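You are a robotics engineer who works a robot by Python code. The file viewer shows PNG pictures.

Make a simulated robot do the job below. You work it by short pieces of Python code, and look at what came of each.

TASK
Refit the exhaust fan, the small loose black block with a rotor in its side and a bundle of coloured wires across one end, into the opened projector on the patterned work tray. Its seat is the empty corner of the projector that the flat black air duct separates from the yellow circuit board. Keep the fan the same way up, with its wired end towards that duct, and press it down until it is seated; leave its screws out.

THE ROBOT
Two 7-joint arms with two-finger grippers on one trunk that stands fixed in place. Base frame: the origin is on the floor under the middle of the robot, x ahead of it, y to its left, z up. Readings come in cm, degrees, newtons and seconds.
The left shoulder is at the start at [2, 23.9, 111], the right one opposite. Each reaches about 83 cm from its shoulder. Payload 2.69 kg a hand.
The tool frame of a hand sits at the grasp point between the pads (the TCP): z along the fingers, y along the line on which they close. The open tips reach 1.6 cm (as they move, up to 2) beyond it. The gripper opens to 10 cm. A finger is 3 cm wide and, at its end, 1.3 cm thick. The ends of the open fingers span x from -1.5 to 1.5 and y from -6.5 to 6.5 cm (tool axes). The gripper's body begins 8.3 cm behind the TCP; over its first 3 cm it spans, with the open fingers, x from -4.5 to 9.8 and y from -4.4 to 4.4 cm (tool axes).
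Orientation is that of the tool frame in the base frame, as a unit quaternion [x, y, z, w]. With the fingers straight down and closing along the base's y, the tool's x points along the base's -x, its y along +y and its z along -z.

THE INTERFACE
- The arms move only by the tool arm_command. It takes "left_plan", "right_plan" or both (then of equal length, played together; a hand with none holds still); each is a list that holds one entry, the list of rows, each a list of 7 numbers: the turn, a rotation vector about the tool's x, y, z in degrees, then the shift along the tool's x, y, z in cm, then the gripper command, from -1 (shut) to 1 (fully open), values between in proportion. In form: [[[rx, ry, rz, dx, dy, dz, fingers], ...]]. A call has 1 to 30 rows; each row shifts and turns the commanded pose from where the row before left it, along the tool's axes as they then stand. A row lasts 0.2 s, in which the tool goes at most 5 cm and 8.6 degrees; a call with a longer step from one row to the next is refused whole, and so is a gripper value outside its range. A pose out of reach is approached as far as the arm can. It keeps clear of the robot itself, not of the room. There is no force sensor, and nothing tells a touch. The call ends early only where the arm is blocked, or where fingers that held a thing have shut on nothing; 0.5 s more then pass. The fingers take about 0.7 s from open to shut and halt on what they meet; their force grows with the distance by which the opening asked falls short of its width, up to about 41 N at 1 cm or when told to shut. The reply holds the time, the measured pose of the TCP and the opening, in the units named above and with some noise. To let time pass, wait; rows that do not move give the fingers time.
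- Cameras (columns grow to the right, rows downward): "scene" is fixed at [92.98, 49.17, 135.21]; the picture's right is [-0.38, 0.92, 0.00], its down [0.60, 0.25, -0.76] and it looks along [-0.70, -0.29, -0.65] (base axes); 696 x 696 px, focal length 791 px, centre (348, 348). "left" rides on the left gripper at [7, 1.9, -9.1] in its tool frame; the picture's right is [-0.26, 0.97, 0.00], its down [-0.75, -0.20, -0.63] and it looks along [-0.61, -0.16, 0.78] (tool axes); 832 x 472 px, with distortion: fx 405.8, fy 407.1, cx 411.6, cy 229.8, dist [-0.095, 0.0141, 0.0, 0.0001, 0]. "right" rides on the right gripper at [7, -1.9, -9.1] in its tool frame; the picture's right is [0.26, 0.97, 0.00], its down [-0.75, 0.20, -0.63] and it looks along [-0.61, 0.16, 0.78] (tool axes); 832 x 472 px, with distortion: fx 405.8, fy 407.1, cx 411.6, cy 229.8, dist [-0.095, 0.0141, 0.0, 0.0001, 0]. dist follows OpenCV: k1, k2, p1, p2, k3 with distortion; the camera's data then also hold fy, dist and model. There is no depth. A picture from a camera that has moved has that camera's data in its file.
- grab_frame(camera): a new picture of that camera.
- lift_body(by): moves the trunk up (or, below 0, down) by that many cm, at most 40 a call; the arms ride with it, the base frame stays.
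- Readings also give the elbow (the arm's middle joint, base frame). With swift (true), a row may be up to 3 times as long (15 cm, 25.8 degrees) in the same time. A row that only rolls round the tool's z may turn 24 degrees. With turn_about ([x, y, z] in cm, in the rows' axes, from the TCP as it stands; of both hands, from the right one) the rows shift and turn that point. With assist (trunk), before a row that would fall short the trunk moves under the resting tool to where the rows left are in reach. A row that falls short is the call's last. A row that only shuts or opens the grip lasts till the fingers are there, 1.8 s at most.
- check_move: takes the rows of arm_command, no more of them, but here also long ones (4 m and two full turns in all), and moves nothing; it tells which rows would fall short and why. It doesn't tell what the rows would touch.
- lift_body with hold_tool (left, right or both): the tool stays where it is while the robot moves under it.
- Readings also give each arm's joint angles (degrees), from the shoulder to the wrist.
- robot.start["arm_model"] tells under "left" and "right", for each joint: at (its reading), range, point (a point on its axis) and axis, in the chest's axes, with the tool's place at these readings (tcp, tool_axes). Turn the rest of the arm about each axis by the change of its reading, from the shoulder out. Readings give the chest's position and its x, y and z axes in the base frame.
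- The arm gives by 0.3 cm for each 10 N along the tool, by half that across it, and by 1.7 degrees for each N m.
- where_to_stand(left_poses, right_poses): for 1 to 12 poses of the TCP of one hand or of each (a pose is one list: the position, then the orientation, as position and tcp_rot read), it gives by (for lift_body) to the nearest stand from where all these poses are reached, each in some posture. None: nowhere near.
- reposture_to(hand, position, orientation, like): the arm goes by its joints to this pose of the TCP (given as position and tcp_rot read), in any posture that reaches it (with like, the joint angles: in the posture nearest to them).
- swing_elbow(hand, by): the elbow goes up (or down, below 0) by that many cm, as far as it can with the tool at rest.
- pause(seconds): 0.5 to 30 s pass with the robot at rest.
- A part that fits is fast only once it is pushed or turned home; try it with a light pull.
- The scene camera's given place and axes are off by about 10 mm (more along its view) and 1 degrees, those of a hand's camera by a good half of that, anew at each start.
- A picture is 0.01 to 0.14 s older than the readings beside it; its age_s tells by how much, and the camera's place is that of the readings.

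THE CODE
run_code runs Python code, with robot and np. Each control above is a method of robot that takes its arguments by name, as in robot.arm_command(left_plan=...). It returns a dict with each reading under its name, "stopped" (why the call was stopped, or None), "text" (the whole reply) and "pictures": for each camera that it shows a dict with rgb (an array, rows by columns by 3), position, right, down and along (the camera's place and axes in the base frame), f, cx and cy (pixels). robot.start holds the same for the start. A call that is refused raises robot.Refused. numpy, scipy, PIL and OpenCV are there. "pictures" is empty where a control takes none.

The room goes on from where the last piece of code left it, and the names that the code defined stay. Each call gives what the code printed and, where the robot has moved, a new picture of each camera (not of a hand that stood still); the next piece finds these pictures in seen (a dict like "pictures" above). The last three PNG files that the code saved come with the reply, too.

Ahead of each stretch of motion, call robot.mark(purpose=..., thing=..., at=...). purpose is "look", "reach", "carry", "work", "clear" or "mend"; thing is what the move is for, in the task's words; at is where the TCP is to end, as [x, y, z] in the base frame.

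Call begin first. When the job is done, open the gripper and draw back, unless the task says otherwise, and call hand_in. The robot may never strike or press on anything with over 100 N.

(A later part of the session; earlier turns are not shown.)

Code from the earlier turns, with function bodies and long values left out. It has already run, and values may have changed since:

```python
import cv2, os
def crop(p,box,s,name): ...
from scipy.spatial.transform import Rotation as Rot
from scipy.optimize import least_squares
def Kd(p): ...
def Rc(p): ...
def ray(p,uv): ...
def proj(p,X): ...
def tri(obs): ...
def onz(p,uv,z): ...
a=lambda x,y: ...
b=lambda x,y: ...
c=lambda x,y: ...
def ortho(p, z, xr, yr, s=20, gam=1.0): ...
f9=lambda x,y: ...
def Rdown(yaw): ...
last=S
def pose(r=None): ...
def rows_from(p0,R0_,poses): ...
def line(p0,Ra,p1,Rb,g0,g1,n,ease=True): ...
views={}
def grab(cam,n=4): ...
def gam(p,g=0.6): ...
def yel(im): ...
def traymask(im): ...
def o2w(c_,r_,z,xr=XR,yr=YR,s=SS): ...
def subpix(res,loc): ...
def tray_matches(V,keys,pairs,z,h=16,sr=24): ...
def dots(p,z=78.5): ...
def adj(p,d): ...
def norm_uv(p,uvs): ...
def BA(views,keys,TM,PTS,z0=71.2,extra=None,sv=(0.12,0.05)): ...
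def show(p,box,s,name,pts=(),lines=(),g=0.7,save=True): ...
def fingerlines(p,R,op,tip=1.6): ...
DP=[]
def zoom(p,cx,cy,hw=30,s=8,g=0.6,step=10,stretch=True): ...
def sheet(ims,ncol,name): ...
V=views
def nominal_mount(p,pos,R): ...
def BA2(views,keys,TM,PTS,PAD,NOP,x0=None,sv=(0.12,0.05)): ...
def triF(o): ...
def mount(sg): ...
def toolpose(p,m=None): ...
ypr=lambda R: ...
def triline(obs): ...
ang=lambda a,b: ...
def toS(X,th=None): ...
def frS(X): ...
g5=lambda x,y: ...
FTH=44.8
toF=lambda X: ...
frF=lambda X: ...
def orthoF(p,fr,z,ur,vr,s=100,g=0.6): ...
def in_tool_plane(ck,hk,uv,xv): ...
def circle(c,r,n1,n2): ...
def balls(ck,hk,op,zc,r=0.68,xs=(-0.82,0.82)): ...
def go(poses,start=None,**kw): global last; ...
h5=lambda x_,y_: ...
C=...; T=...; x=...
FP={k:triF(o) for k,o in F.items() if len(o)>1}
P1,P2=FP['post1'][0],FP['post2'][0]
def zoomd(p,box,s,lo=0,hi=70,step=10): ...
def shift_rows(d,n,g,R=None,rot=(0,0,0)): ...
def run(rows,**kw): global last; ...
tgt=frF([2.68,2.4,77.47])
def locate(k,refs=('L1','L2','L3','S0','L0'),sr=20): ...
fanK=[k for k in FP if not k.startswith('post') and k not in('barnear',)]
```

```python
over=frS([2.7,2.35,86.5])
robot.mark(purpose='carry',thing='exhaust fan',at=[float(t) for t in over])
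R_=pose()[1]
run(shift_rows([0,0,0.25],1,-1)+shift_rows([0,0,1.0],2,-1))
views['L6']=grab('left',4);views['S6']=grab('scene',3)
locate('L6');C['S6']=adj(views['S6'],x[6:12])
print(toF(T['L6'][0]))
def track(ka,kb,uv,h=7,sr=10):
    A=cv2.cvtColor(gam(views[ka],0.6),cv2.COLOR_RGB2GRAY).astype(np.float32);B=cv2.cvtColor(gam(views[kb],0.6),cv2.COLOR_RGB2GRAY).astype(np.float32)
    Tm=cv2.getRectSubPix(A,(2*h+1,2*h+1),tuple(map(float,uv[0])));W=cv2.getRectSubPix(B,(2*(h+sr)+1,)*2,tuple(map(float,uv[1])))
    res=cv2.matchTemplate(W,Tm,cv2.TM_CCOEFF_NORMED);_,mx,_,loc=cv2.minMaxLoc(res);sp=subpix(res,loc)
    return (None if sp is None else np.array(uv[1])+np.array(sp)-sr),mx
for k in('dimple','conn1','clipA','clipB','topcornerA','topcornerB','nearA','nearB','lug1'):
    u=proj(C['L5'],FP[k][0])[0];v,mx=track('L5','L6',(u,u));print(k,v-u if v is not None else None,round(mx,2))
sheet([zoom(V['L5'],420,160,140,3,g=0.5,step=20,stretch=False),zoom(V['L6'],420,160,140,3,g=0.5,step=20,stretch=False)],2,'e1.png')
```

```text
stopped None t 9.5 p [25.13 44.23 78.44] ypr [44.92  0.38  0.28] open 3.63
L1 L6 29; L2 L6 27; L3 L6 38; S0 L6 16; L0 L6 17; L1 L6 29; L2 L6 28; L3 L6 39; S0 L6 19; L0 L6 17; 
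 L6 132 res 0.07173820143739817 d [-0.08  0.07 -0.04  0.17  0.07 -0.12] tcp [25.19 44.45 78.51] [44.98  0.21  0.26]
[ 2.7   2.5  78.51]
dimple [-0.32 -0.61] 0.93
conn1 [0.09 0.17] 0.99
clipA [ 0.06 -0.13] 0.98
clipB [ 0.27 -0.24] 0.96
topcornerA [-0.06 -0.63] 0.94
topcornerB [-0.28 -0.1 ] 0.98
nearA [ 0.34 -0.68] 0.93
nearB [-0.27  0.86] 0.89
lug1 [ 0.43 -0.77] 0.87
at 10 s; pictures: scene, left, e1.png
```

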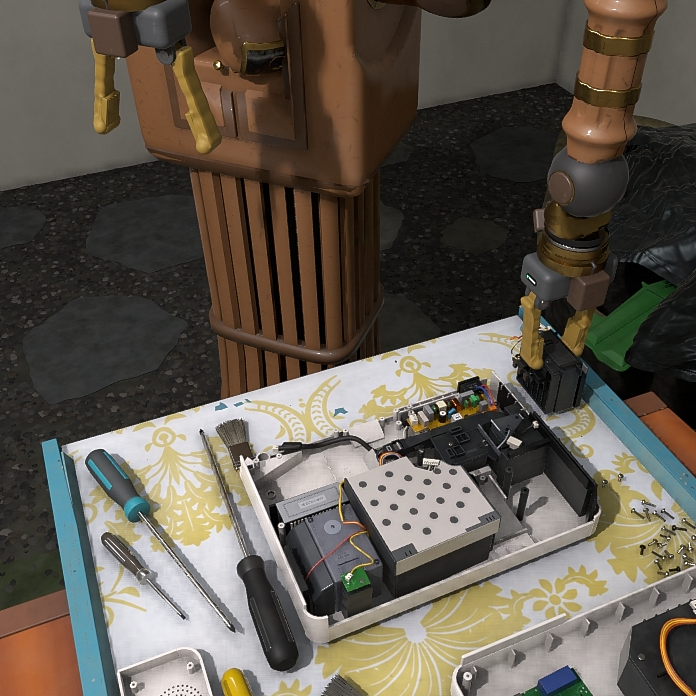

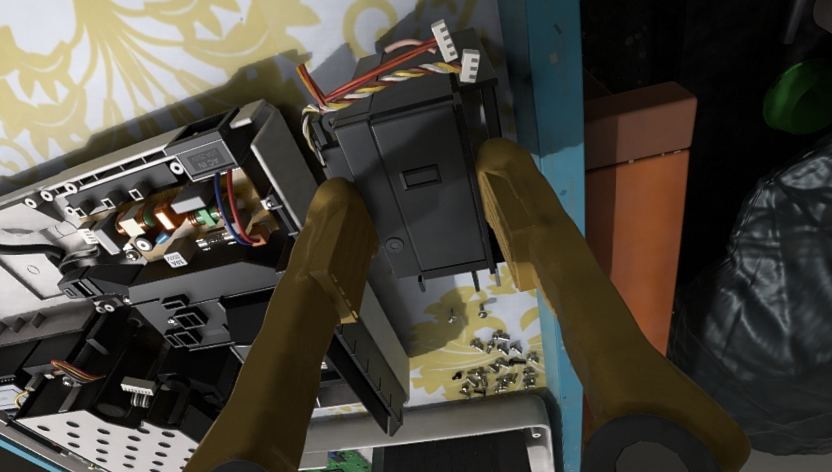

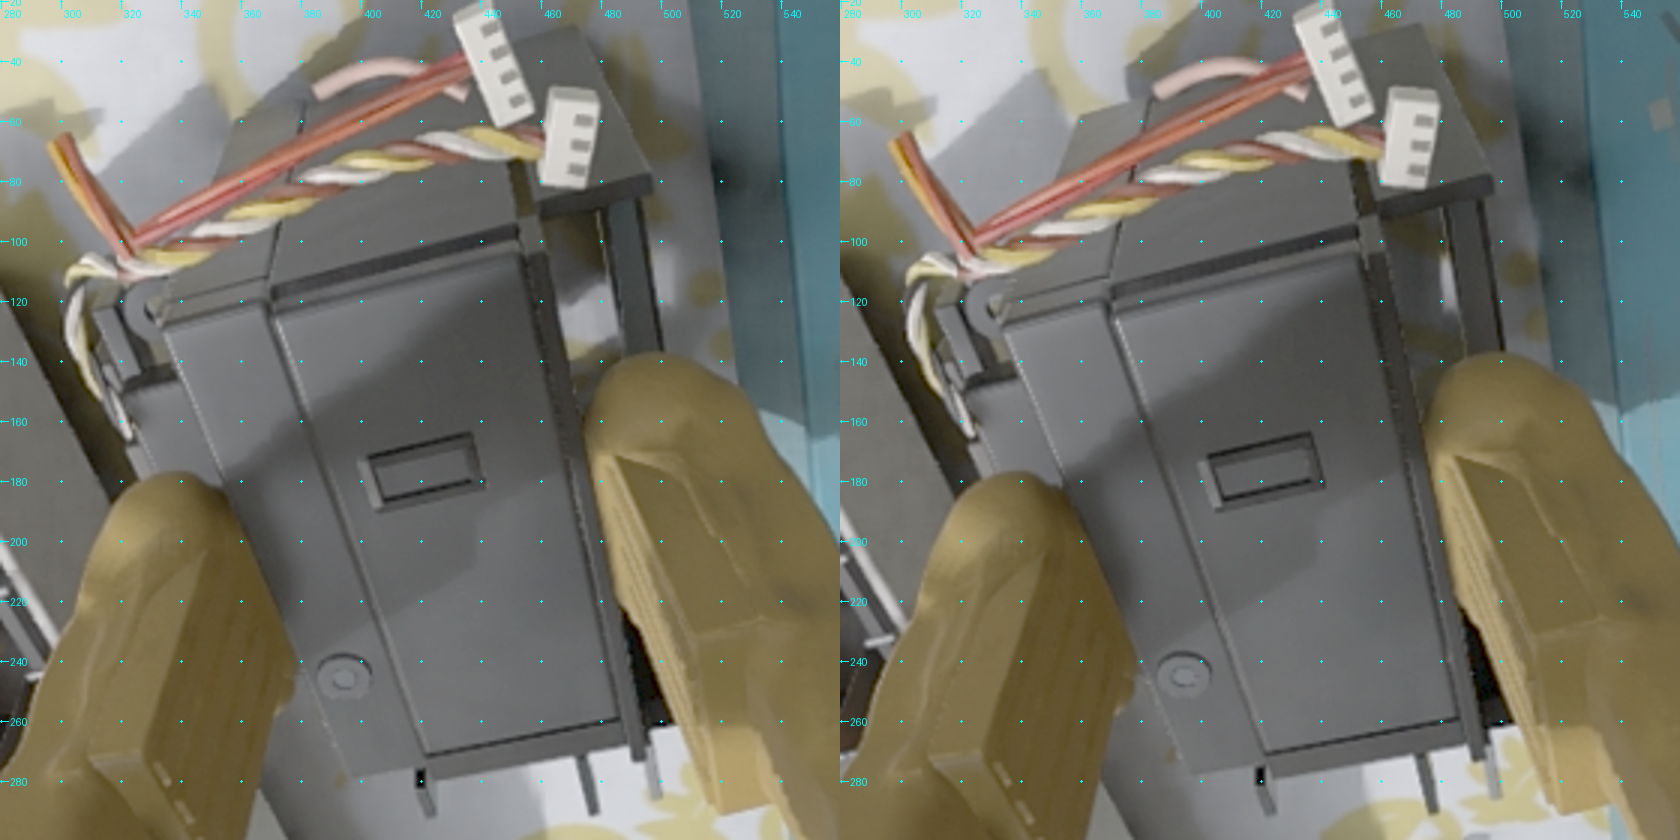

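```python
def pair(ka,kb,cx,cy,hw,s,g=0.5,d=(0,0)): return [zoom(V[ka],cx,cy,hw,s,g=g,step=5),zoom(V[kb],cx+d[0],cy+d[1],hw,s,g=g,step=5)]
sheet(pair('L4','L6',470,35,16,12)+pair('L4','L6',366,60,16,12)+pair('L4','L6',492,82,16,12)+pair('L4','L6',332,128,16,12)+pair('L4','L6',490,280,16,12)+pair('L4','L6',410,280,16,12),4,'e1.png')
sheet(pair('S4','S6',560,392,30,12),2,'e2.png')
```

```text
at 10 s; pictures: e1.png, e2.png
```

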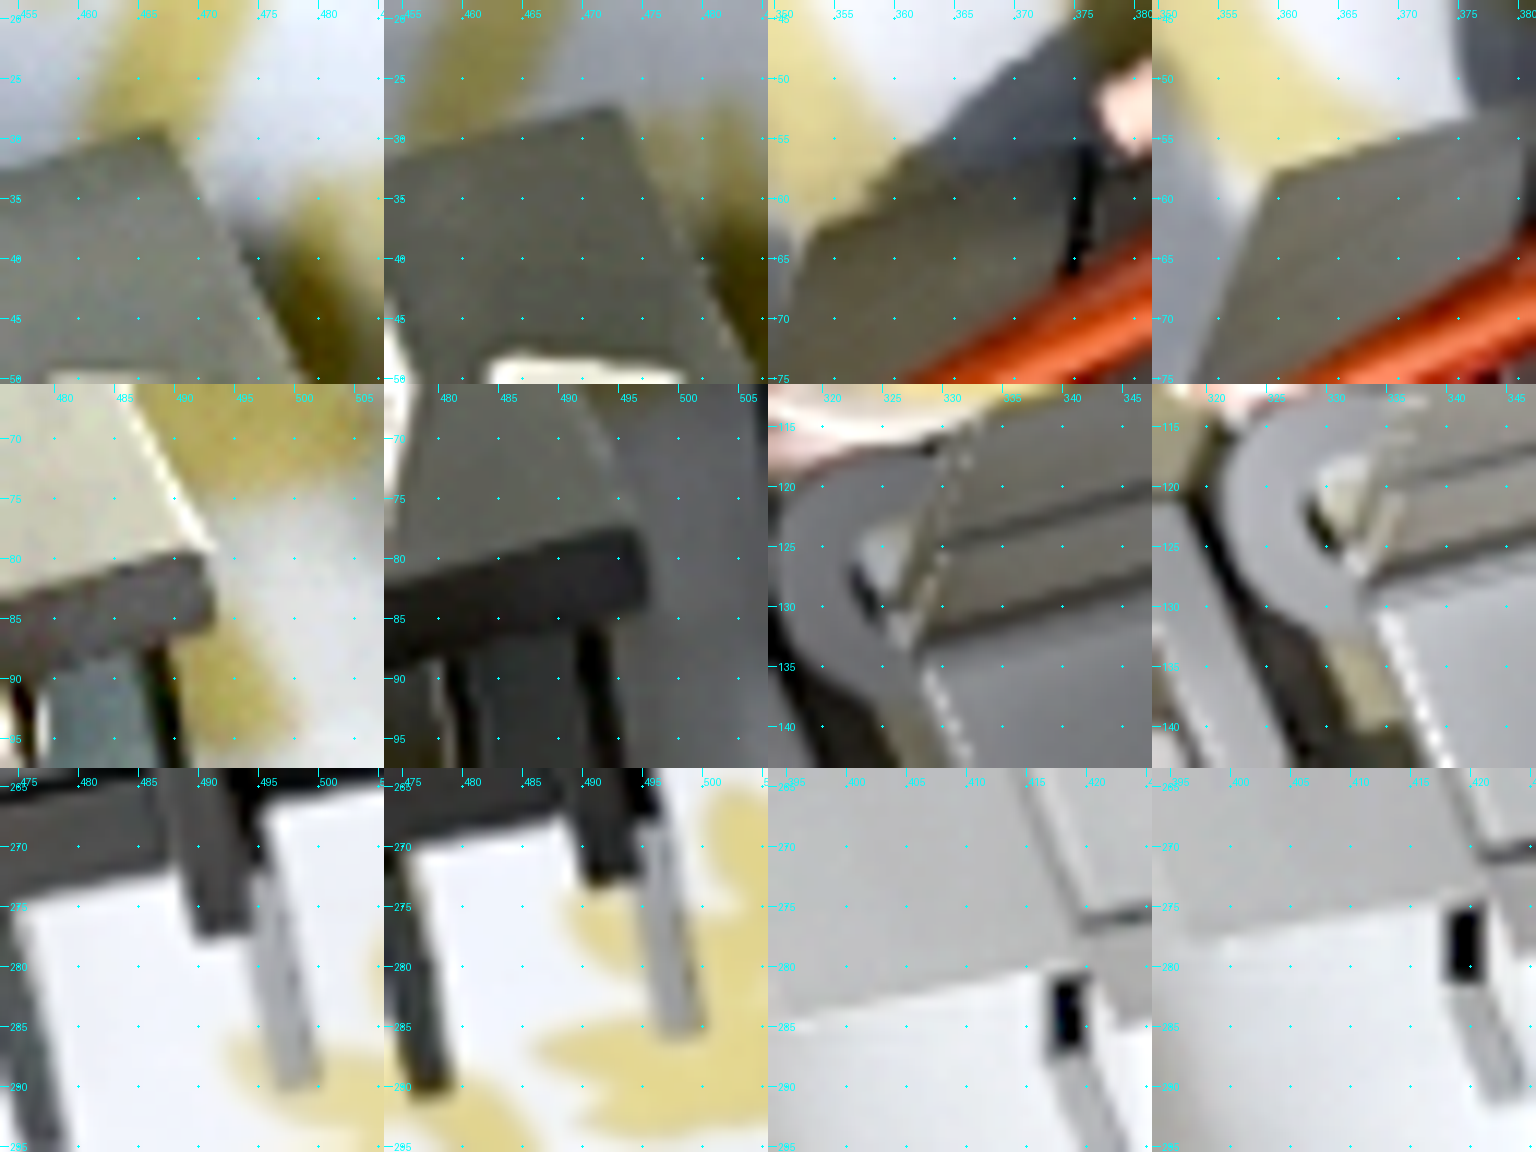

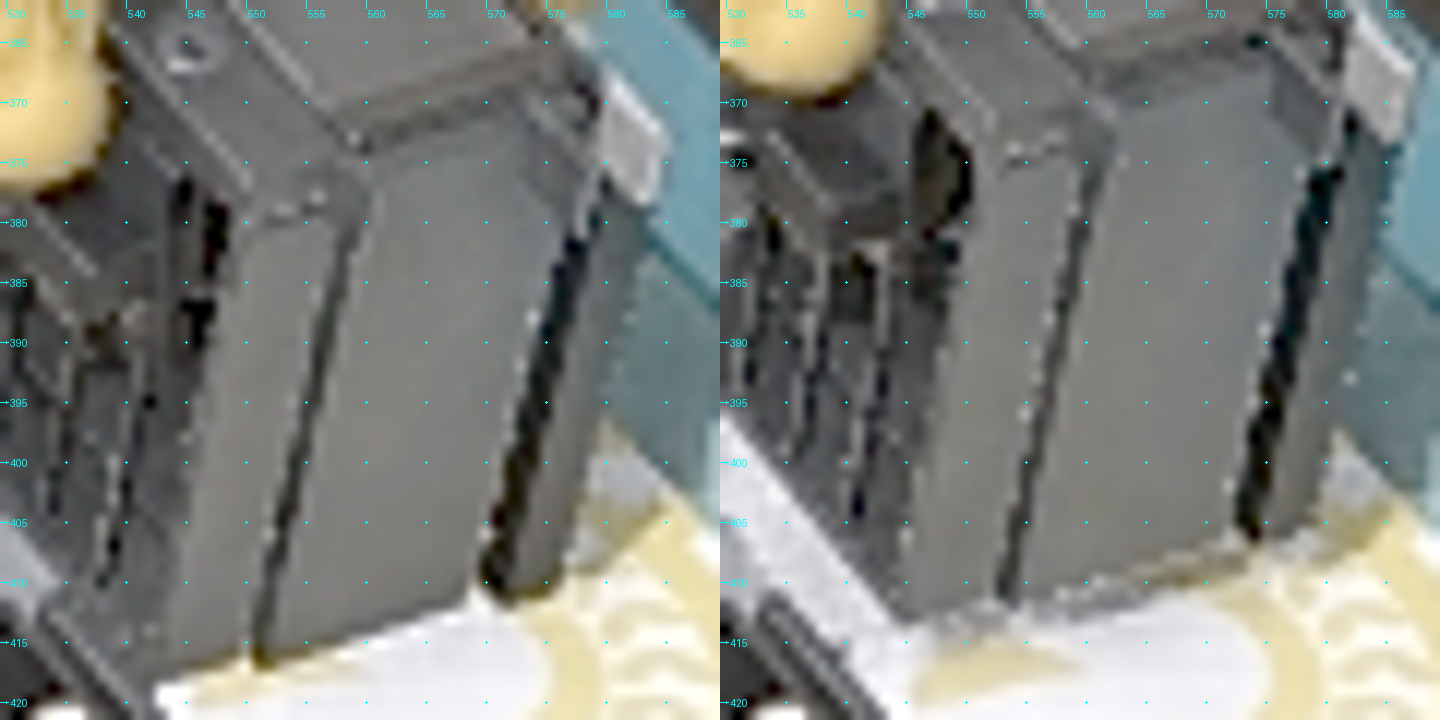

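```python
ZT=x[18]
def fanpt(k,uv,z): X=toF(onz(C[k],uv,z));X[2]-=ZT;return X
ML={'botB':((466.7,28.8),ZT,(472.8,27)),'botA':((353.2,63),ZT,(359.3,58)),'shC':((492.8,79.2),76.09,(496.5,77.3)),'nearA':((327.8,133.8),76.71,(332.8,128.5)),
'rib3':((498.6,290.4),76.98,(498.5,286)),'frB':((492,277.6),77.0,(492.5,273.1)),'rect':((418.2,284),76.9,(419.6,278.3)),'tcA':((419.6,276.8),76.92,(421,271))}
obs=[('L6',fanpt('L4',a_,z),b_) for a_,z,b_ in ML.values()]
for k in('conn1','clipA','dimple'):
    u=proj(C['L4'],FP[k][0])[0];v,mx=track('L4','L6',(u,u));print(k,v,mx);obs.append(('L6',fanpt('L4',u,FP[k][0][2]),v))
MS={'seam':((551.2,417),ZT,(553.3,412)),'tab':((582.1,373.3),76.55,(584.3,367.8)),'bot':((570,410.6),ZT,(572.5,406))}
obs+=[('S6',fanpt('S4',a_,z),b_) for a_,z,b_ in MS.values()]
def fitfan(obs,p0,R0_):
    f=lambda d:np.concatenate([proj(C[k],p0+d[3:]+(Rot.from_rotvec(d[:3],degrees=True)*R0_).apply(X))[0]-uv for k,X,uv in obs])
    s=least_squares(f,np.zeros(6));sd=0.3*np.sqrt(np.diag(np.linalg.inv(s.jac.T@s.jac)))
    Rf=Rot.from_rotvec(s.x[:3],degrees=True)*R0_;pf=p0+s.x[3:]
    print('res',np.abs(s.fun).max().round(2),'sd',sd,'fan',pf,Rf.as_euler('ZYX',degrees=True));return pf,Rf
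pf,Rf=fitfan(obs,frF([0,0,ZT+0.8]),Rot.from_euler('z',FTH,degrees=True))
fitfan([o for o in obs if o[0]=='L6'],pf,Rf)
pt,Rt=T['L6'];inh=(Rt.inv().apply(pf-pt),Rt.inv()*Rf);print(inh[0])
obs6=obs
# heading of the projector
TH=45.8
sheet([orthoF(C['S0'],frS,73.3,(4,9),(-24,8),45,0.9),orthoF(C['L0'],frS,73.3,(4,9),(-24,8),45,0.9),orthoF(C['L0'],frS,73.3,(-16,-11),(-24,8),45,0.9),orthoF(C['L1'],frS,73.3,(-16,-11),(-24,8),45,0.9)],1,'e1.png')
sheet([orthoF(C[k],frS,76.85,(-6,8),(-1,8),60,0.5) for k in('S0','L0','L1')],3,'e2.png')
```

```text
conn1 [468.91  65.2 ] 0.9540374875068665
clipA [437.18 163.06] 0.9427193999290466
dimple [393.92 244.39] 0.9571368098258972
res 0.78 sd [0.07 0.08 0.05 0.01 0.01 0.01] fan [24.8  40.93 70.97] [44.33  0.25  1.02]
res 0.59 sd [0.08 0.08 0.06 0.01 0.01 0.01] fan [24.79 40.94 70.97] [44.37  0.25  1.1 ]
[ 2.73 -2.25  7.54]
at 10 s; pictures: e1.png, e2.png
```

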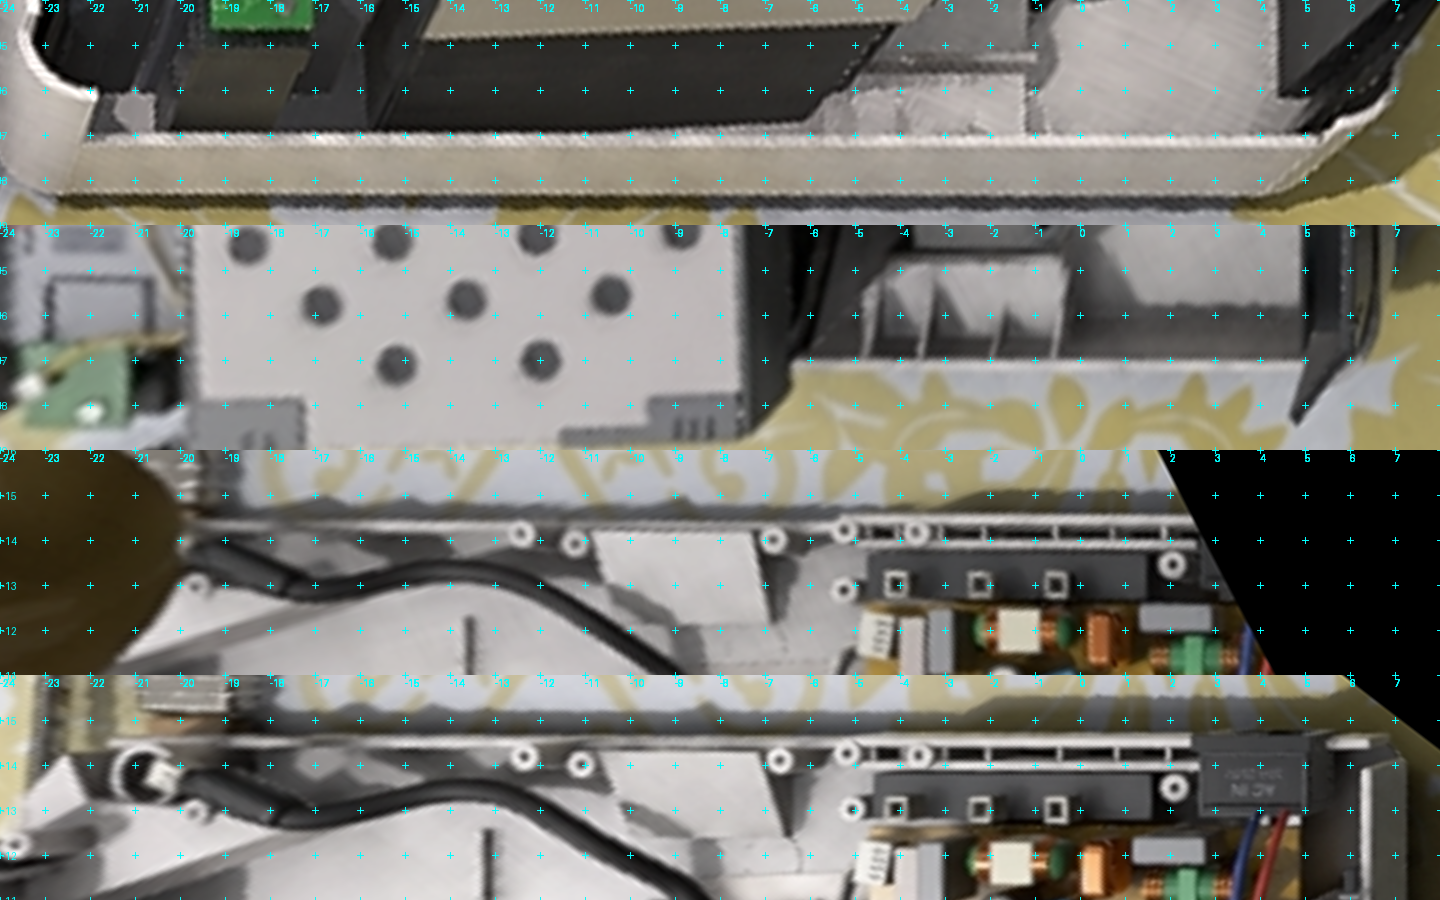

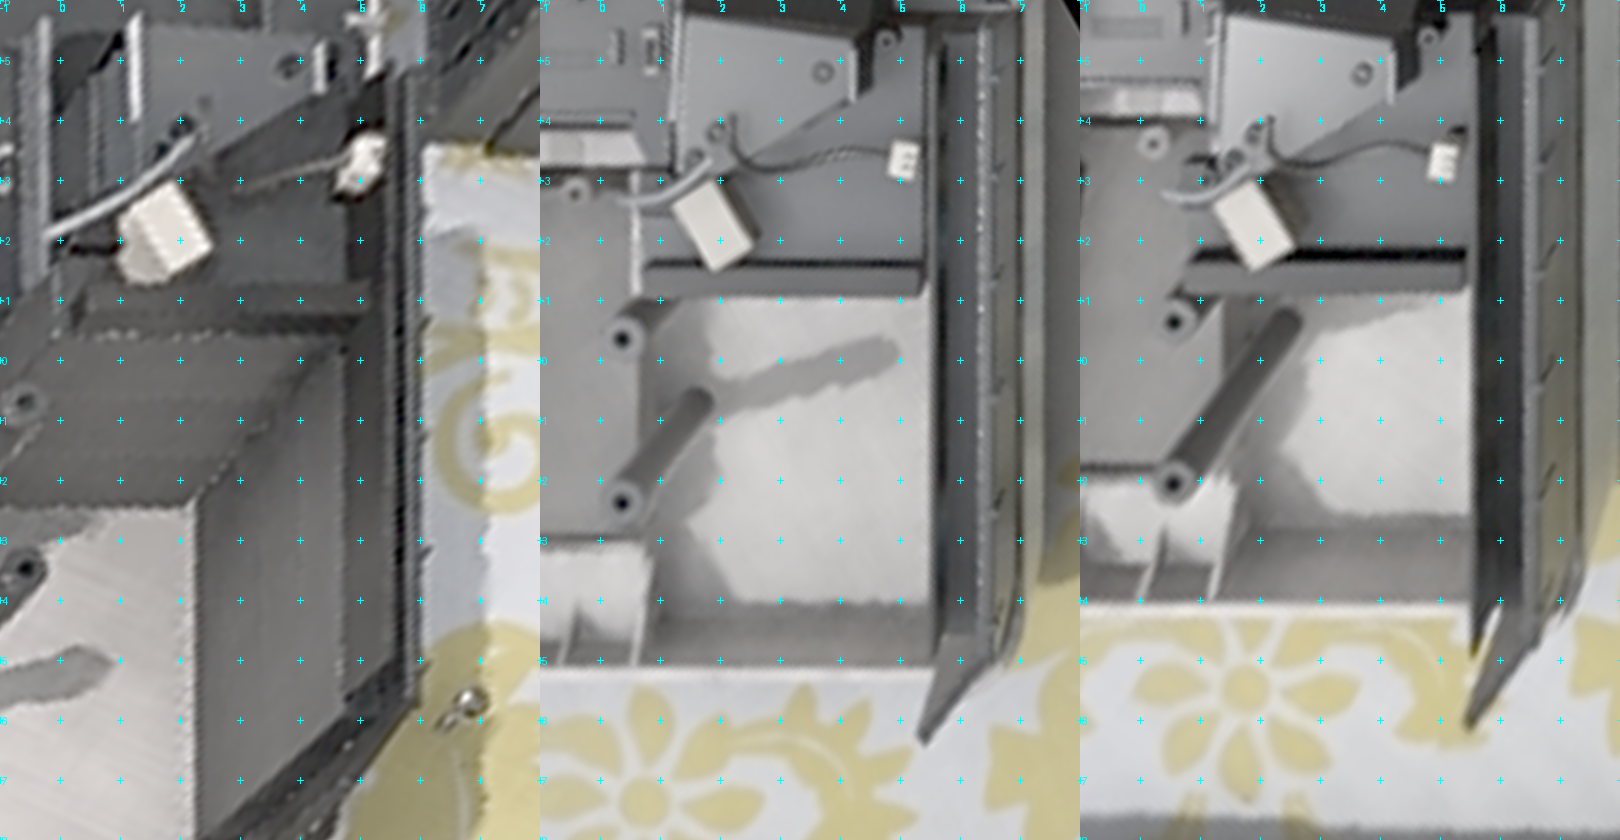

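```python
from scipy.interpolate import BSpline
TH=45.85
def tcp_for(fanS,inh):
    Rf=Rot.from_euler('z',TH,degrees=True);Rt=Rf*inh[1].inv();return frS(fanS)-Rt.apply(inh[0]),Rt
def curve(ctrl,Ra,Rb,n,g):
    ctrl=np.array(ctrl,float);k=min(3,len(ctrl)-1);t=np.r_[[0]*k,np.linspace(0,1,len(ctrl)-k+1),[1]*k]
    P=BSpline(t,ctrl,k)(np.linspace(0,1,400));L=np.r_[0,np.cumsum(np.linalg.norm(np.diff(P,axis=0),axis=1))];L/=L[-1]
    rv=(Ra.inv()*Rb).as_rotvec();g=np.broadcast_to(g,(n,));out=[]
    for i in range(1,n+1):
        u=i/n;s=0.3*u+0.7*(3*u*u-2*u**3)
        out.append((np.array([np.interp(s,L,P[:,j]) for j in range(3)]),Ra*Rot.from_rotvec(rv*s),g[i-1]))
    return out
pe,Re=tcp_for([0,0.03,77.8],inh);print(pe,ypr(Re))
p0_,R0_=T['L6']
ps=curve([p0_,p0_+[0,0,5],[p0_[0],p0_[1],87.6],[(p0_[0]+pe[0])/2,(p0_[1]+pe[1])/2,87.8],[pe[0],pe[1],87.6],pe],R0_,Re,16,-1)
print(np.array([toS(q+Q.apply(inh[0])) for q,Q,g in ps]))
rows=rows_from(p0_,R0_,ps);print(robot.check_move(left_plan=[rows])['text'])
robot.mark(purpose='carry',thing='exhaust fan',at=[float(t) for t in pe])
run(rows)
views['L7']=grab('left',4);views['S7']=grab('scene',3);C['S7']=adj(views['S7'],x[6:12])
locate('L7')
pt,Rt=T['L7'];print('fan',toS(pt+Rt.apply(inh[0])),(Rt*inh[1]).as_euler('ZYX',degrees=True))
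for k,X,u in obs6:
    if k=='L6': v,mx=track('L6','L7',(u,u));print(u,v-u if v is not None else None,round(mx,2))
```

```text
[42.32 47.64 85.31] [46.51 -0.03 -0.77]
[[-14.31  10.31  71.65]
 [-14.31  10.3   72.7 ]
 [-14.29  10.27  74.07]
 [-14.22  10.22  75.7 ]
 [-13.97  10.03  77.52]
 [-13.05   9.36  79.12]
 [-11.44   8.22  79.86]
 [ -9.69   6.96  80.12]
 [ -7.92   5.7   80.19]
 [ -6.2    4.46  80.19]
 [ -4.56   3.29  80.15]
 [ -3.05   2.22  80.02]
 [ -1.74   1.28  79.73]
 [ -0.7    0.54  79.21]
 [ -0.12   0.12  78.46]
 [ -0.     0.03  77.8 ]]
every row is in reach
stopped None t 13.1 p [42.45 47.6  85.2 ] ypr [46.26  0.21 -0.78] open 3.63
code3:7: RuntimeWarning: overflow encountered in cast
  uv=proj(p,pts).astype(np.float32)
L1 L7 7; L2 L7 7; L3 L7 6; S0 L7 5; L0 L7 9; L1 L7 9; L2 L7 8; L3 L7 6; S0 L7 7; L0 L7 7; 
 L7 37 res 0.1368904200253951 d [-0.13  0.06  0.05 -0.02  0.15 -0.01] tcp [42.42 47.67 85.34] [46.29 -0.03 -0.62]
fan [ 0.08  0.01 77.82] [45.64 -0.    0.15]
(472.8, 27) [-4.44  1.03] 0.78
(359.3, 58) None 0.83
(496.5, 77.3) [3.1  7.27] 0.63
(332.8, 128.5) [-0.14 -0.08] 0.89
(498.5, 286) [ 4.25 -7.33] 0.43
(492.5, 273.1) [ 9.2  -0.92] 0.65
(419.6, 278.3) [ 0.87 -0.11] 0.86
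(421, 271) [ 0.58 -0.21] 0.8
[468.91  65.2 ] [0.2  0.08] 0.99
[437.18 163.06] [0.09 0.03] 0.96
[393.92 244.39] [ 0.05 -0.2 ] 0.97
at 13 s; pictures: scene, left
```

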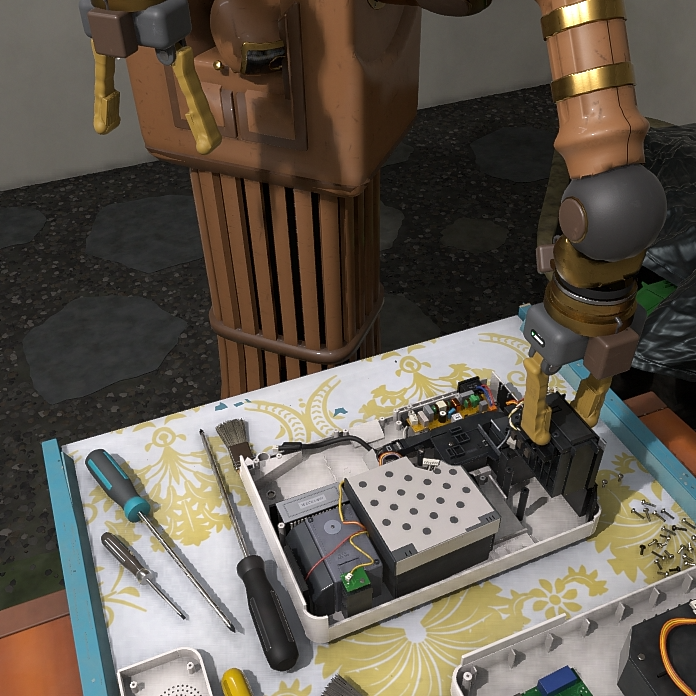

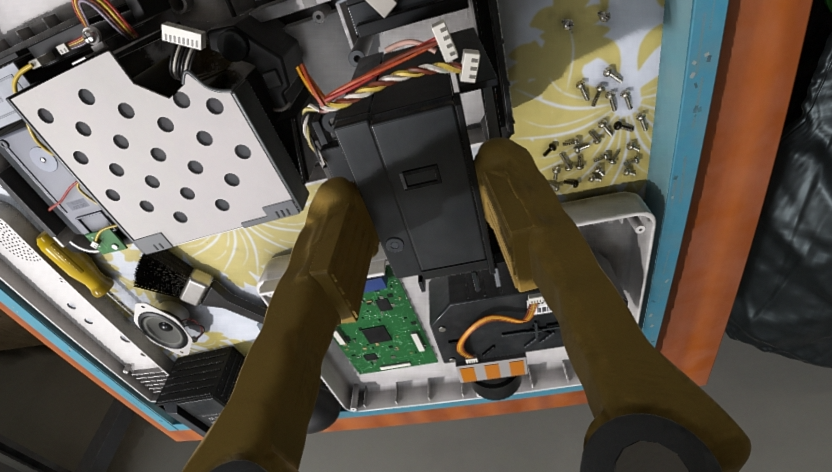

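```python
DX=np.array([triF(o)[0] for o in DP]);ZD=np.median(DX[:,2]);print(ZD,DX[:,2].std())
def locate(k,refs=('L1','L2','L3','S0','L0'),sr=20,manual=()):
    C[k]=adj(views[k],x[:6]);z=x[18]
    for it in range(2):
        M=tray_matches(C,list(refs)+[k],[(r_,k) for r_ in refs],z,sr=sr if it==0 else 6)
        X=[onz(C[ka],ua,z) for ka,ua,kb,ub in M];U=[m[3] for m in M]
        nd=0
        for d_ in dots(C[k],ZD):
            e=np.linalg.norm(DX-d_,axis=1)
            if e.min()<0.5: X.append(DX[e.argmin()]);U.append(proj(C[k],d_)[0]);nd+=1
        for X_,u_ in manual: X+= [X_]*3;U+=[u_]*3
        X=np.array(X);U=np.array(U)
        f=lambda d:np.r_[(proj(adj(adj(views[k],d),x[:6]),X)-U).ravel()/0.3,d[:3]/0.15,d[3:]/0.12]
        s=least_squares(f,np.zeros(6),loss='soft_l1',x_scale=0.1)
        v=adj(views[k],s.x);T[k]=toolpose(v);C[k]=adj(v,x[:6])
    print('\n',k,len(M),nd,'res',np.median(np.abs(s.fun))*0.3,'d',s.x,'tcp',T[k][0],ypr(T[k][1]))
import warnings;warnings.filterwarnings('ignore')
locate('L7')
def fanpose(k): pt,Rt=T[k];return pt+Rt.apply(inh[0]),Rt*inh[1]
pf,Rf=fanpose('L7');print('fan',toS(pf),Rf.as_euler('ZYX',degrees=True))
foot=np.array([[-0.55,0.55,0],[-0.56,5.26,0],[5.5,5.2,0],[6.15,4.87,0],[5.96,4.15,0],[5.85,1.76,0],[5.71,0.6,0],[-0.55,0.55,0]])
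top=np.array([[-0.53,0.59,6.47],[-0.4,4.17,6.6],[5.97,4.15,6.7],[5.65,0.64,6.47],[-0.53,0.59,6.47]])
def fanlines(pf,Rf): return [pf+Rf.apply(l) for l in(foot,top,circle([0,0,4.6],0.15,[1,0,0],[0,1,0]))]
seatlines=[frS([[-5,5.52,76.85],[4.92,5.52,76.85]]),frS([[-0.97,5.24,76.55],[-0.95,0.6,76.55]]),frS([[6.95,5,73.3],[6.95,-3,73.3]]),frS(circle([0,0,P1[2]],0.37,[1,0,0],[0,1,0])),frS(circle([2.81,0,P1[2]],0.37,[1,0,0],[0,1,0]))]
show(C['L7'],(280,0,560,300),4,'e1.png',lines=fanlines(pf,Rf)+seatlines,g=0.5)
show(C['S7'],(480,380,620,550),7,'e2.png',lines=fanlines(pf,Rf)+seatlines,g=0.5)
zoomd(V['L7'],(320,0,520,110),7,hi=130).save('e3.png')
```

```text
78.05326322061073 0.004456124913972601
L1 L7 7; L2 L7 7; L3 L7 6; S0 L7 5; L0 L7 9; L1 L7 9; L2 L7 8; L3 L7 7; S0 L7 7; L0 L7 7; 
 L7 38 21 res 0.0732397561768039 d [-0.07  0.04  0.01 -0.01  0.19 -0.01] tcp [42.43 47.69 85.35] [46.31  0.04 -0.64]
fan [ 0.09  0.01 77.84] [45.65  0.07  0.13]
at 13 s; pictures: e1.png, e2.png, e3.png
```

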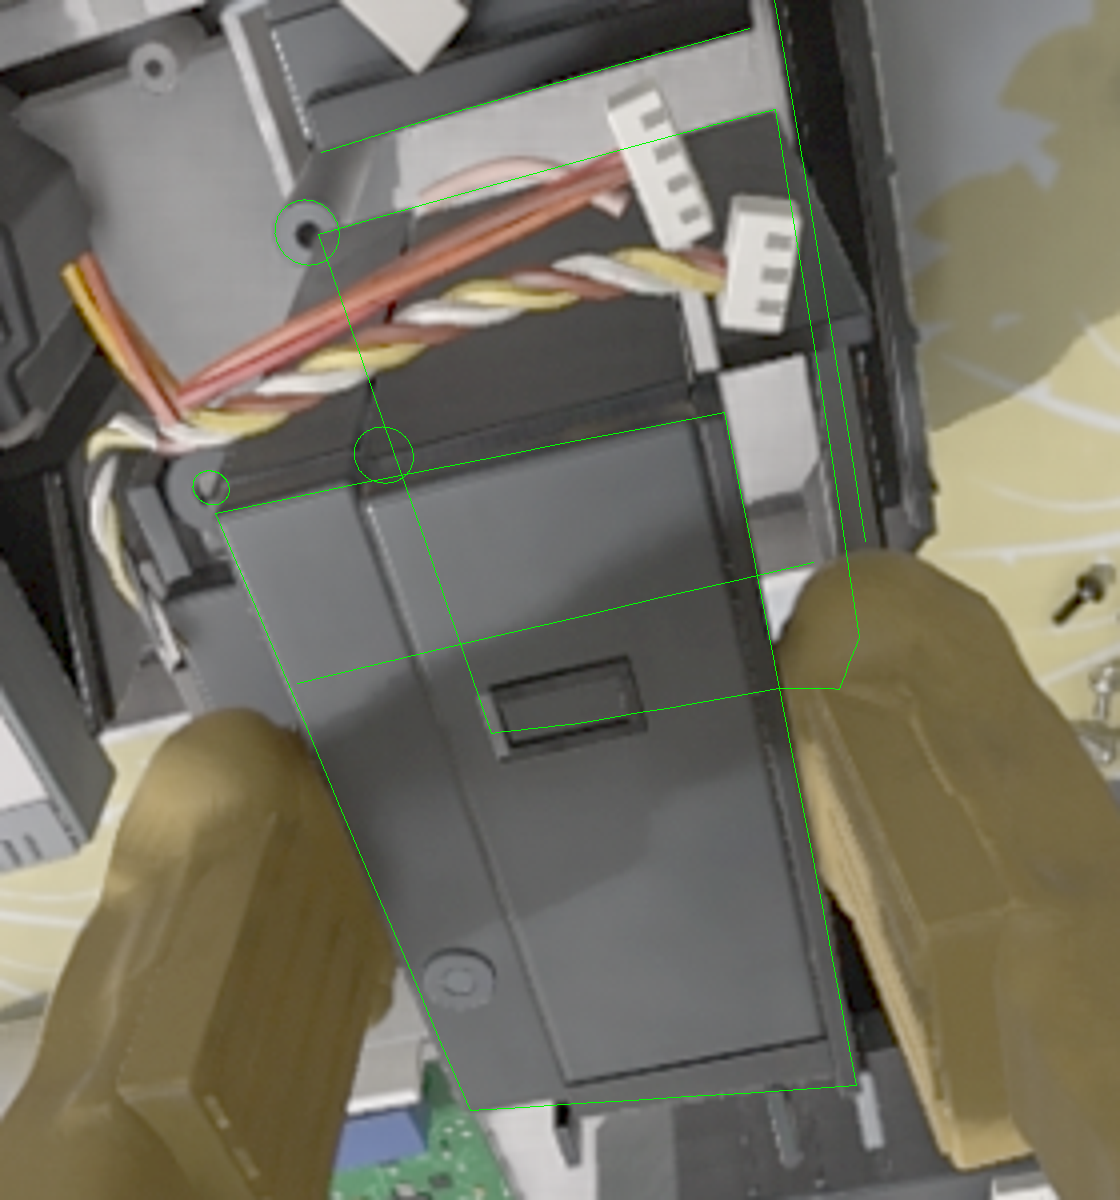

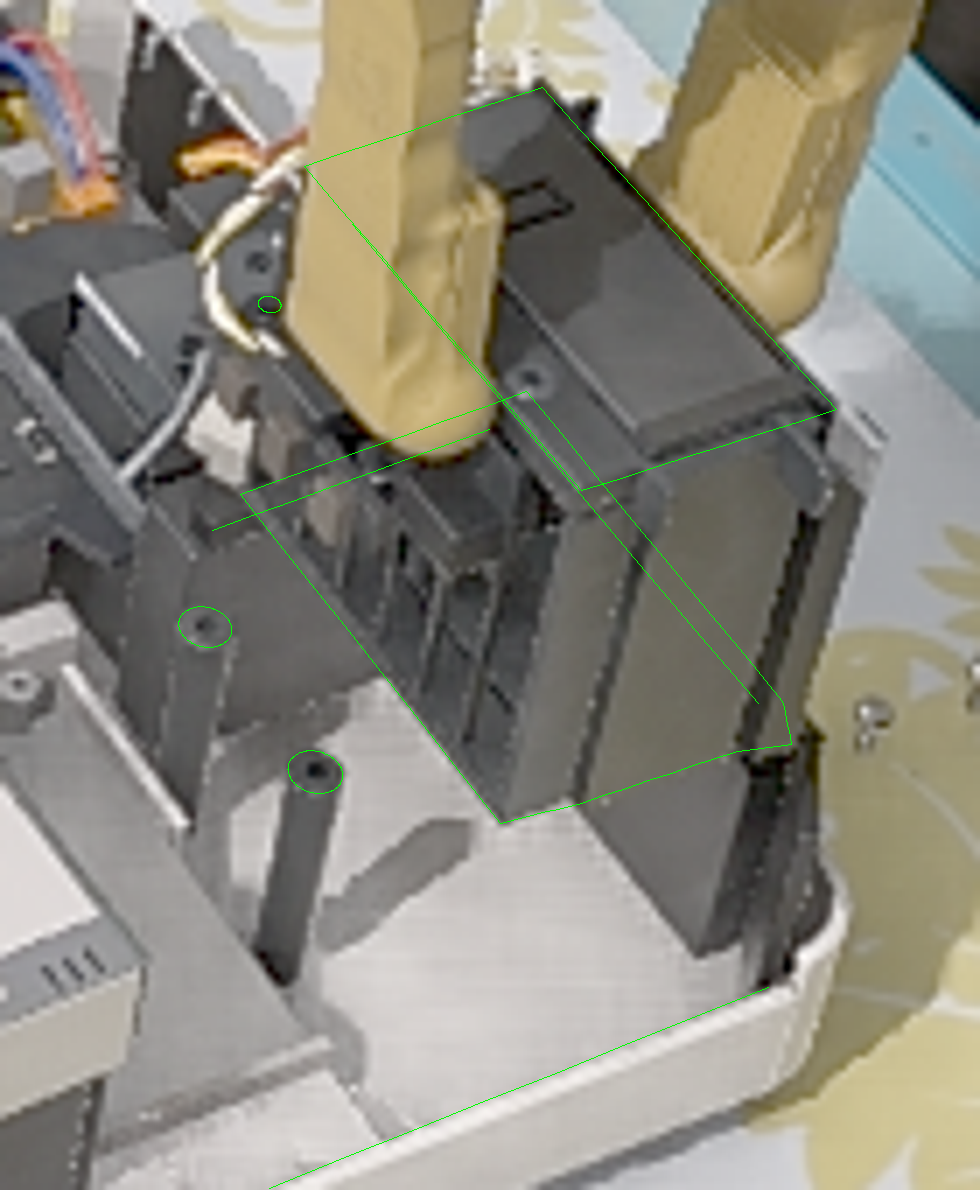

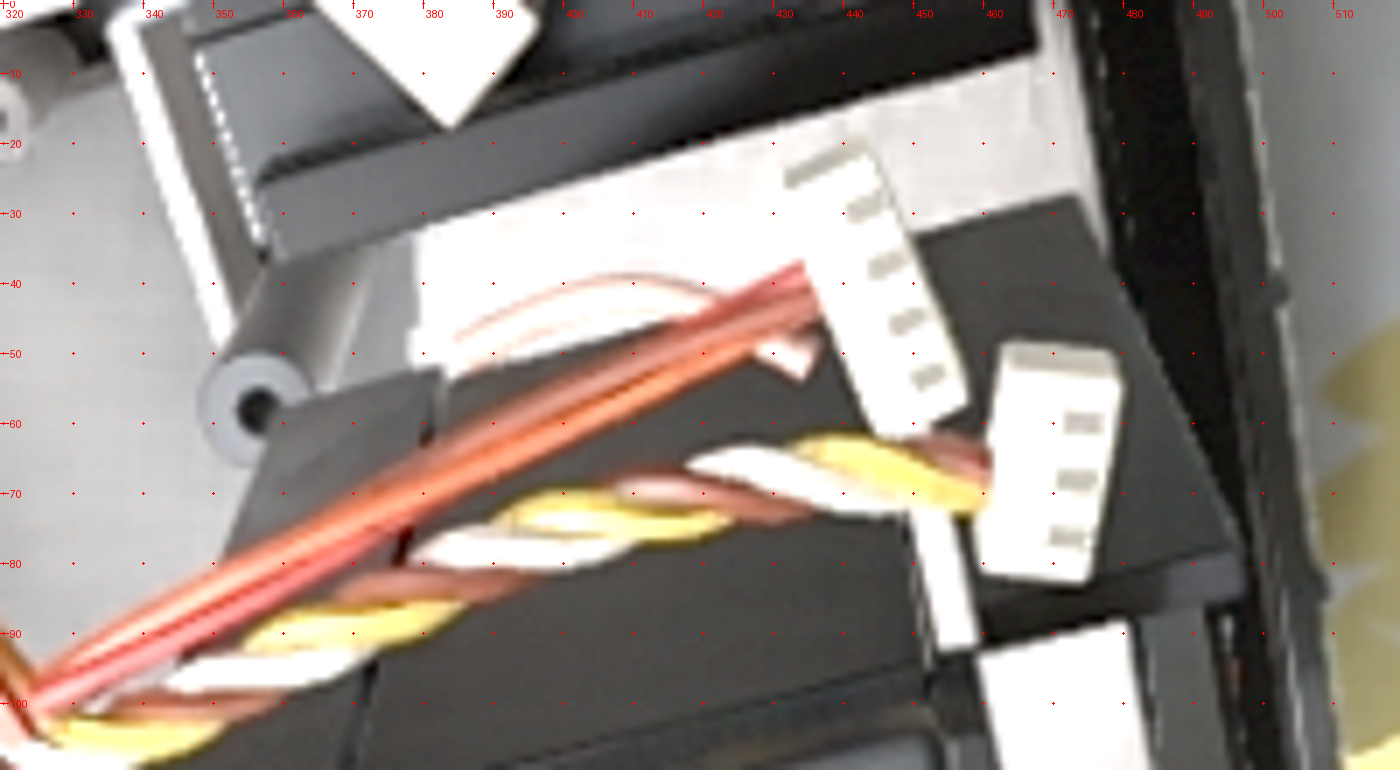

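```python
pe,Re=tcp_for([0,0.02,75.2],inh)
robot.mark(purpose='carry',thing='exhaust fan',at=[float(t) for t in tcp_for([0,0.02,71.35],inh)[0]])
p0_,R0_=T['L7']
ps=line(p0_,R0_,pe,Re,-1,-1,6)
ps=[(np.r_[(p0_+(pe-p0_)*min(1,(i+1)/2))[:2],q[2]],Q,g) for i,(q,Q,g) in enumerate(ps)]
run(rows_from(p0_,R0_,ps))
def look(n,post=None):
    kl,ks=f'L{n}',f'S{n}'
    views[kl]=grab('left',4);views[ks]=grab('scene',3);C[ks]=adj(views[ks],x[6:12]);locate(kl)
    pf,Rf=fanpose(kl);print('fan',toS(pf),Rf.as_euler('ZYX',degrees=True))
    for k,X,u in obs6[8:11]+[obs6[3]]:
        v,mx=track('L6',kl,(u,u));print('slip',v-u if v is not None else None,round(mx,2),end=' ')
    show(C[kl],(280,0,560,300),4,'e1.png',lines=fanlines(pf,Rf)+seatlines,g=0.5)
    show(C[ks],(480,400,620,560),7,'e2.png',lines=fanlines(pf,Rf)+seatlines,g=0.5)
look(8)
```

```text
stopped None t 14.7 p [42.26 47.53 82.66] ypr [46.67 -0.25 -0.86] open 3.63
L1 L8 10; L2 L8 8; L3 L8 7; S0 L8 5; L0 L8 7; L1 L8 9; L2 L8 8; L3 L8 7; S0 L8 5; L0 L8 7; 
 L8 36 20 res 0.09420508053551657 d [-0.01 -0.02  0.02  0.1   0.1  -0.06] tcp [42.24 47.56 82.71] [46.71 -0.32 -0.83]
fan [-0.07  0.01 75.19] [46.06 -0.3  -0.06]
slip [0.19 0.07] 0.99 slip [0.06 0.03] 0.96 slip [ 0.05 -0.21] 0.96 slip [-0.19 -0.1 ] 0.84
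at 15 s; pictures: scene, left, e1.png, e2.png
```

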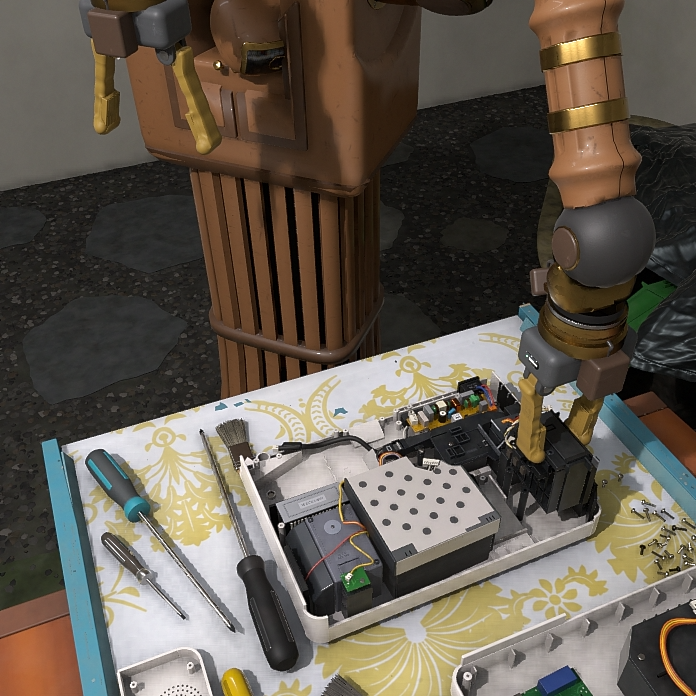

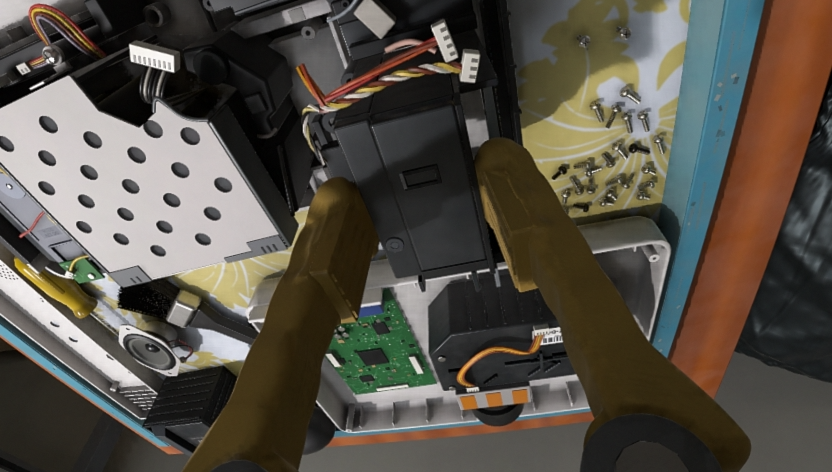

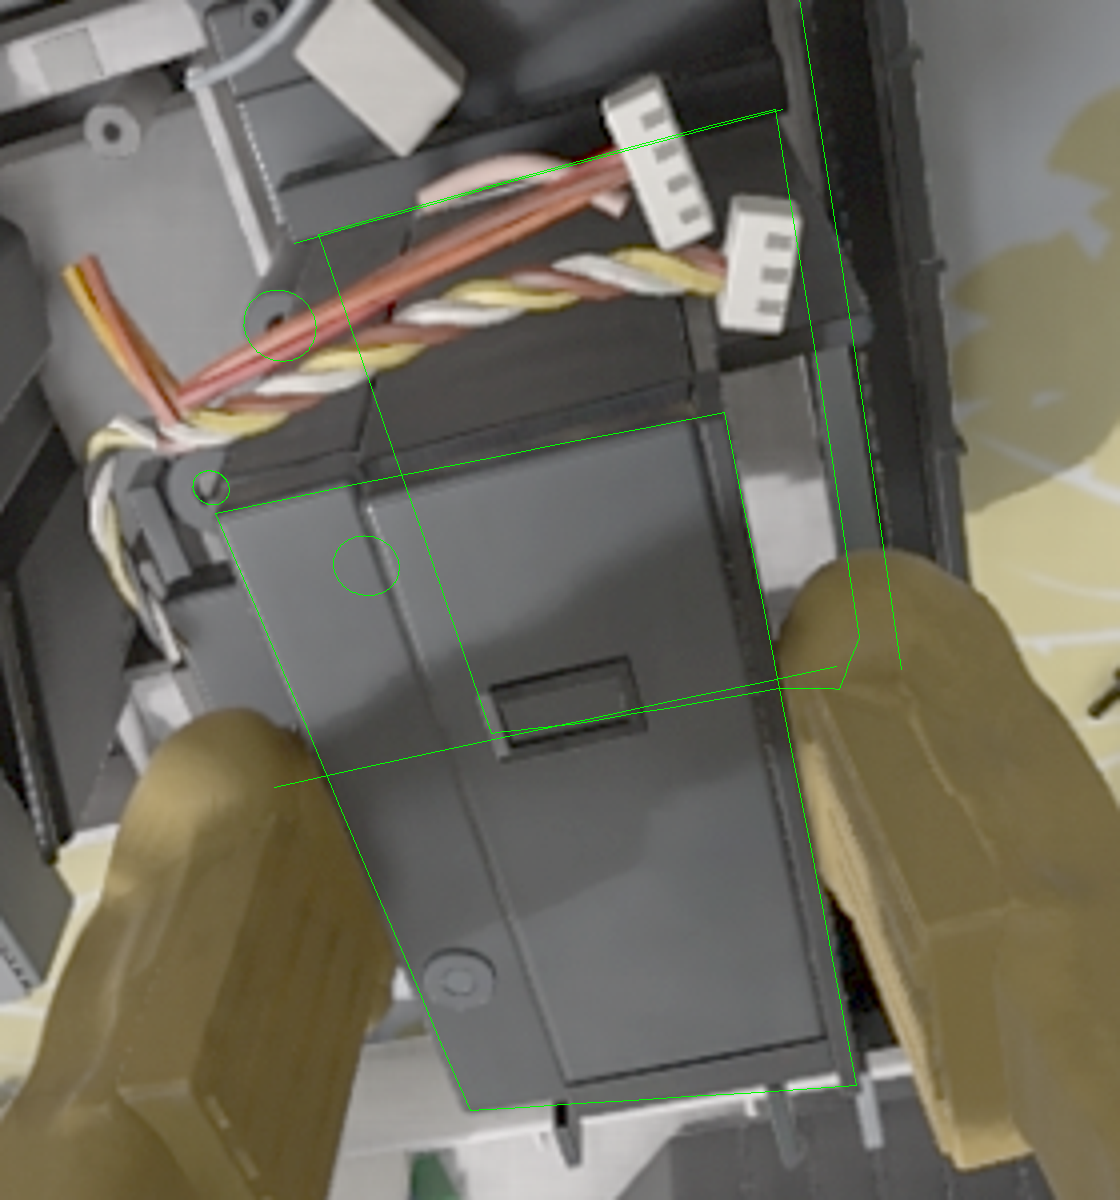

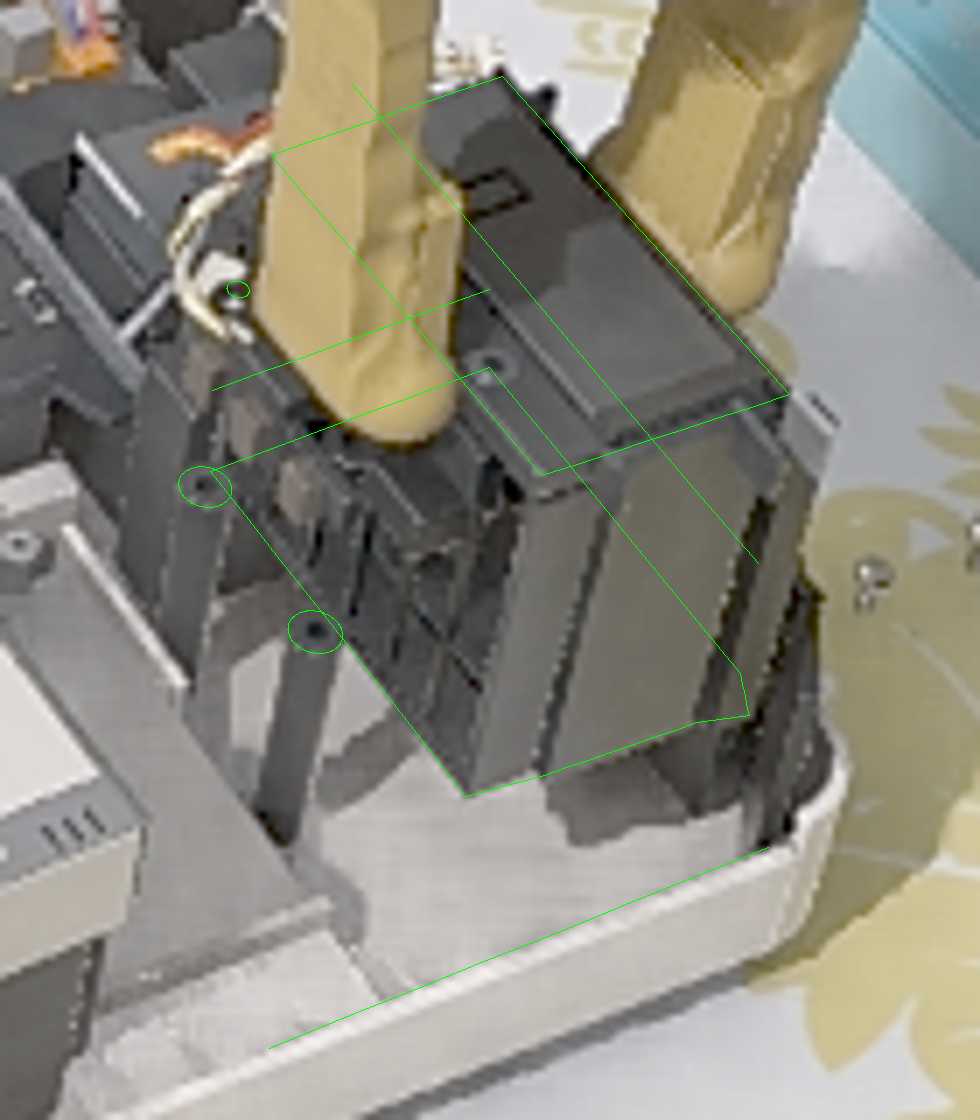

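```python
pe,Re=tcp_for([-0.02,0.02,72.0],inh)
p0_,R0_=T['L8']
Rm=Rot.concatenate([R0_,Re]).mean()
run(rows_from(p0_,R0_,line(p0_,R0_,pe,Rm,-1,-1,7)))
look(9)
```

```text
stopped None t 16.4 p [42.38 47.38 79.38] ypr [46.67 -0.1  -0.92] open 3.63
L1 L9 15; L2 L9 10; L3 L9 8; S0 L9 5; L0 L9 7; L1 L9 12; L2 L9 10; L3 L9 8; S0 L9 5; L0 L9 7; 
 L9 42 17 res 0.10998895271302445 d [-0.03  0.04 -0.01  0.12  0.05 -0.13] tcp [42.38 47.61 79.43] [46.71 -0.21 -0.87]
fan [ 0.06 -0.05 71.91] [46.05 -0.18 -0.1 ]
slip [0.28 0.08] 0.97 slip [0.04 0.07] 0.96 slip [ 0.08 -0.22] 0.96 slip [-0.09 -0.17] 0.9
at 16 s; pictures: scene, left, e1.png, e2.png
```

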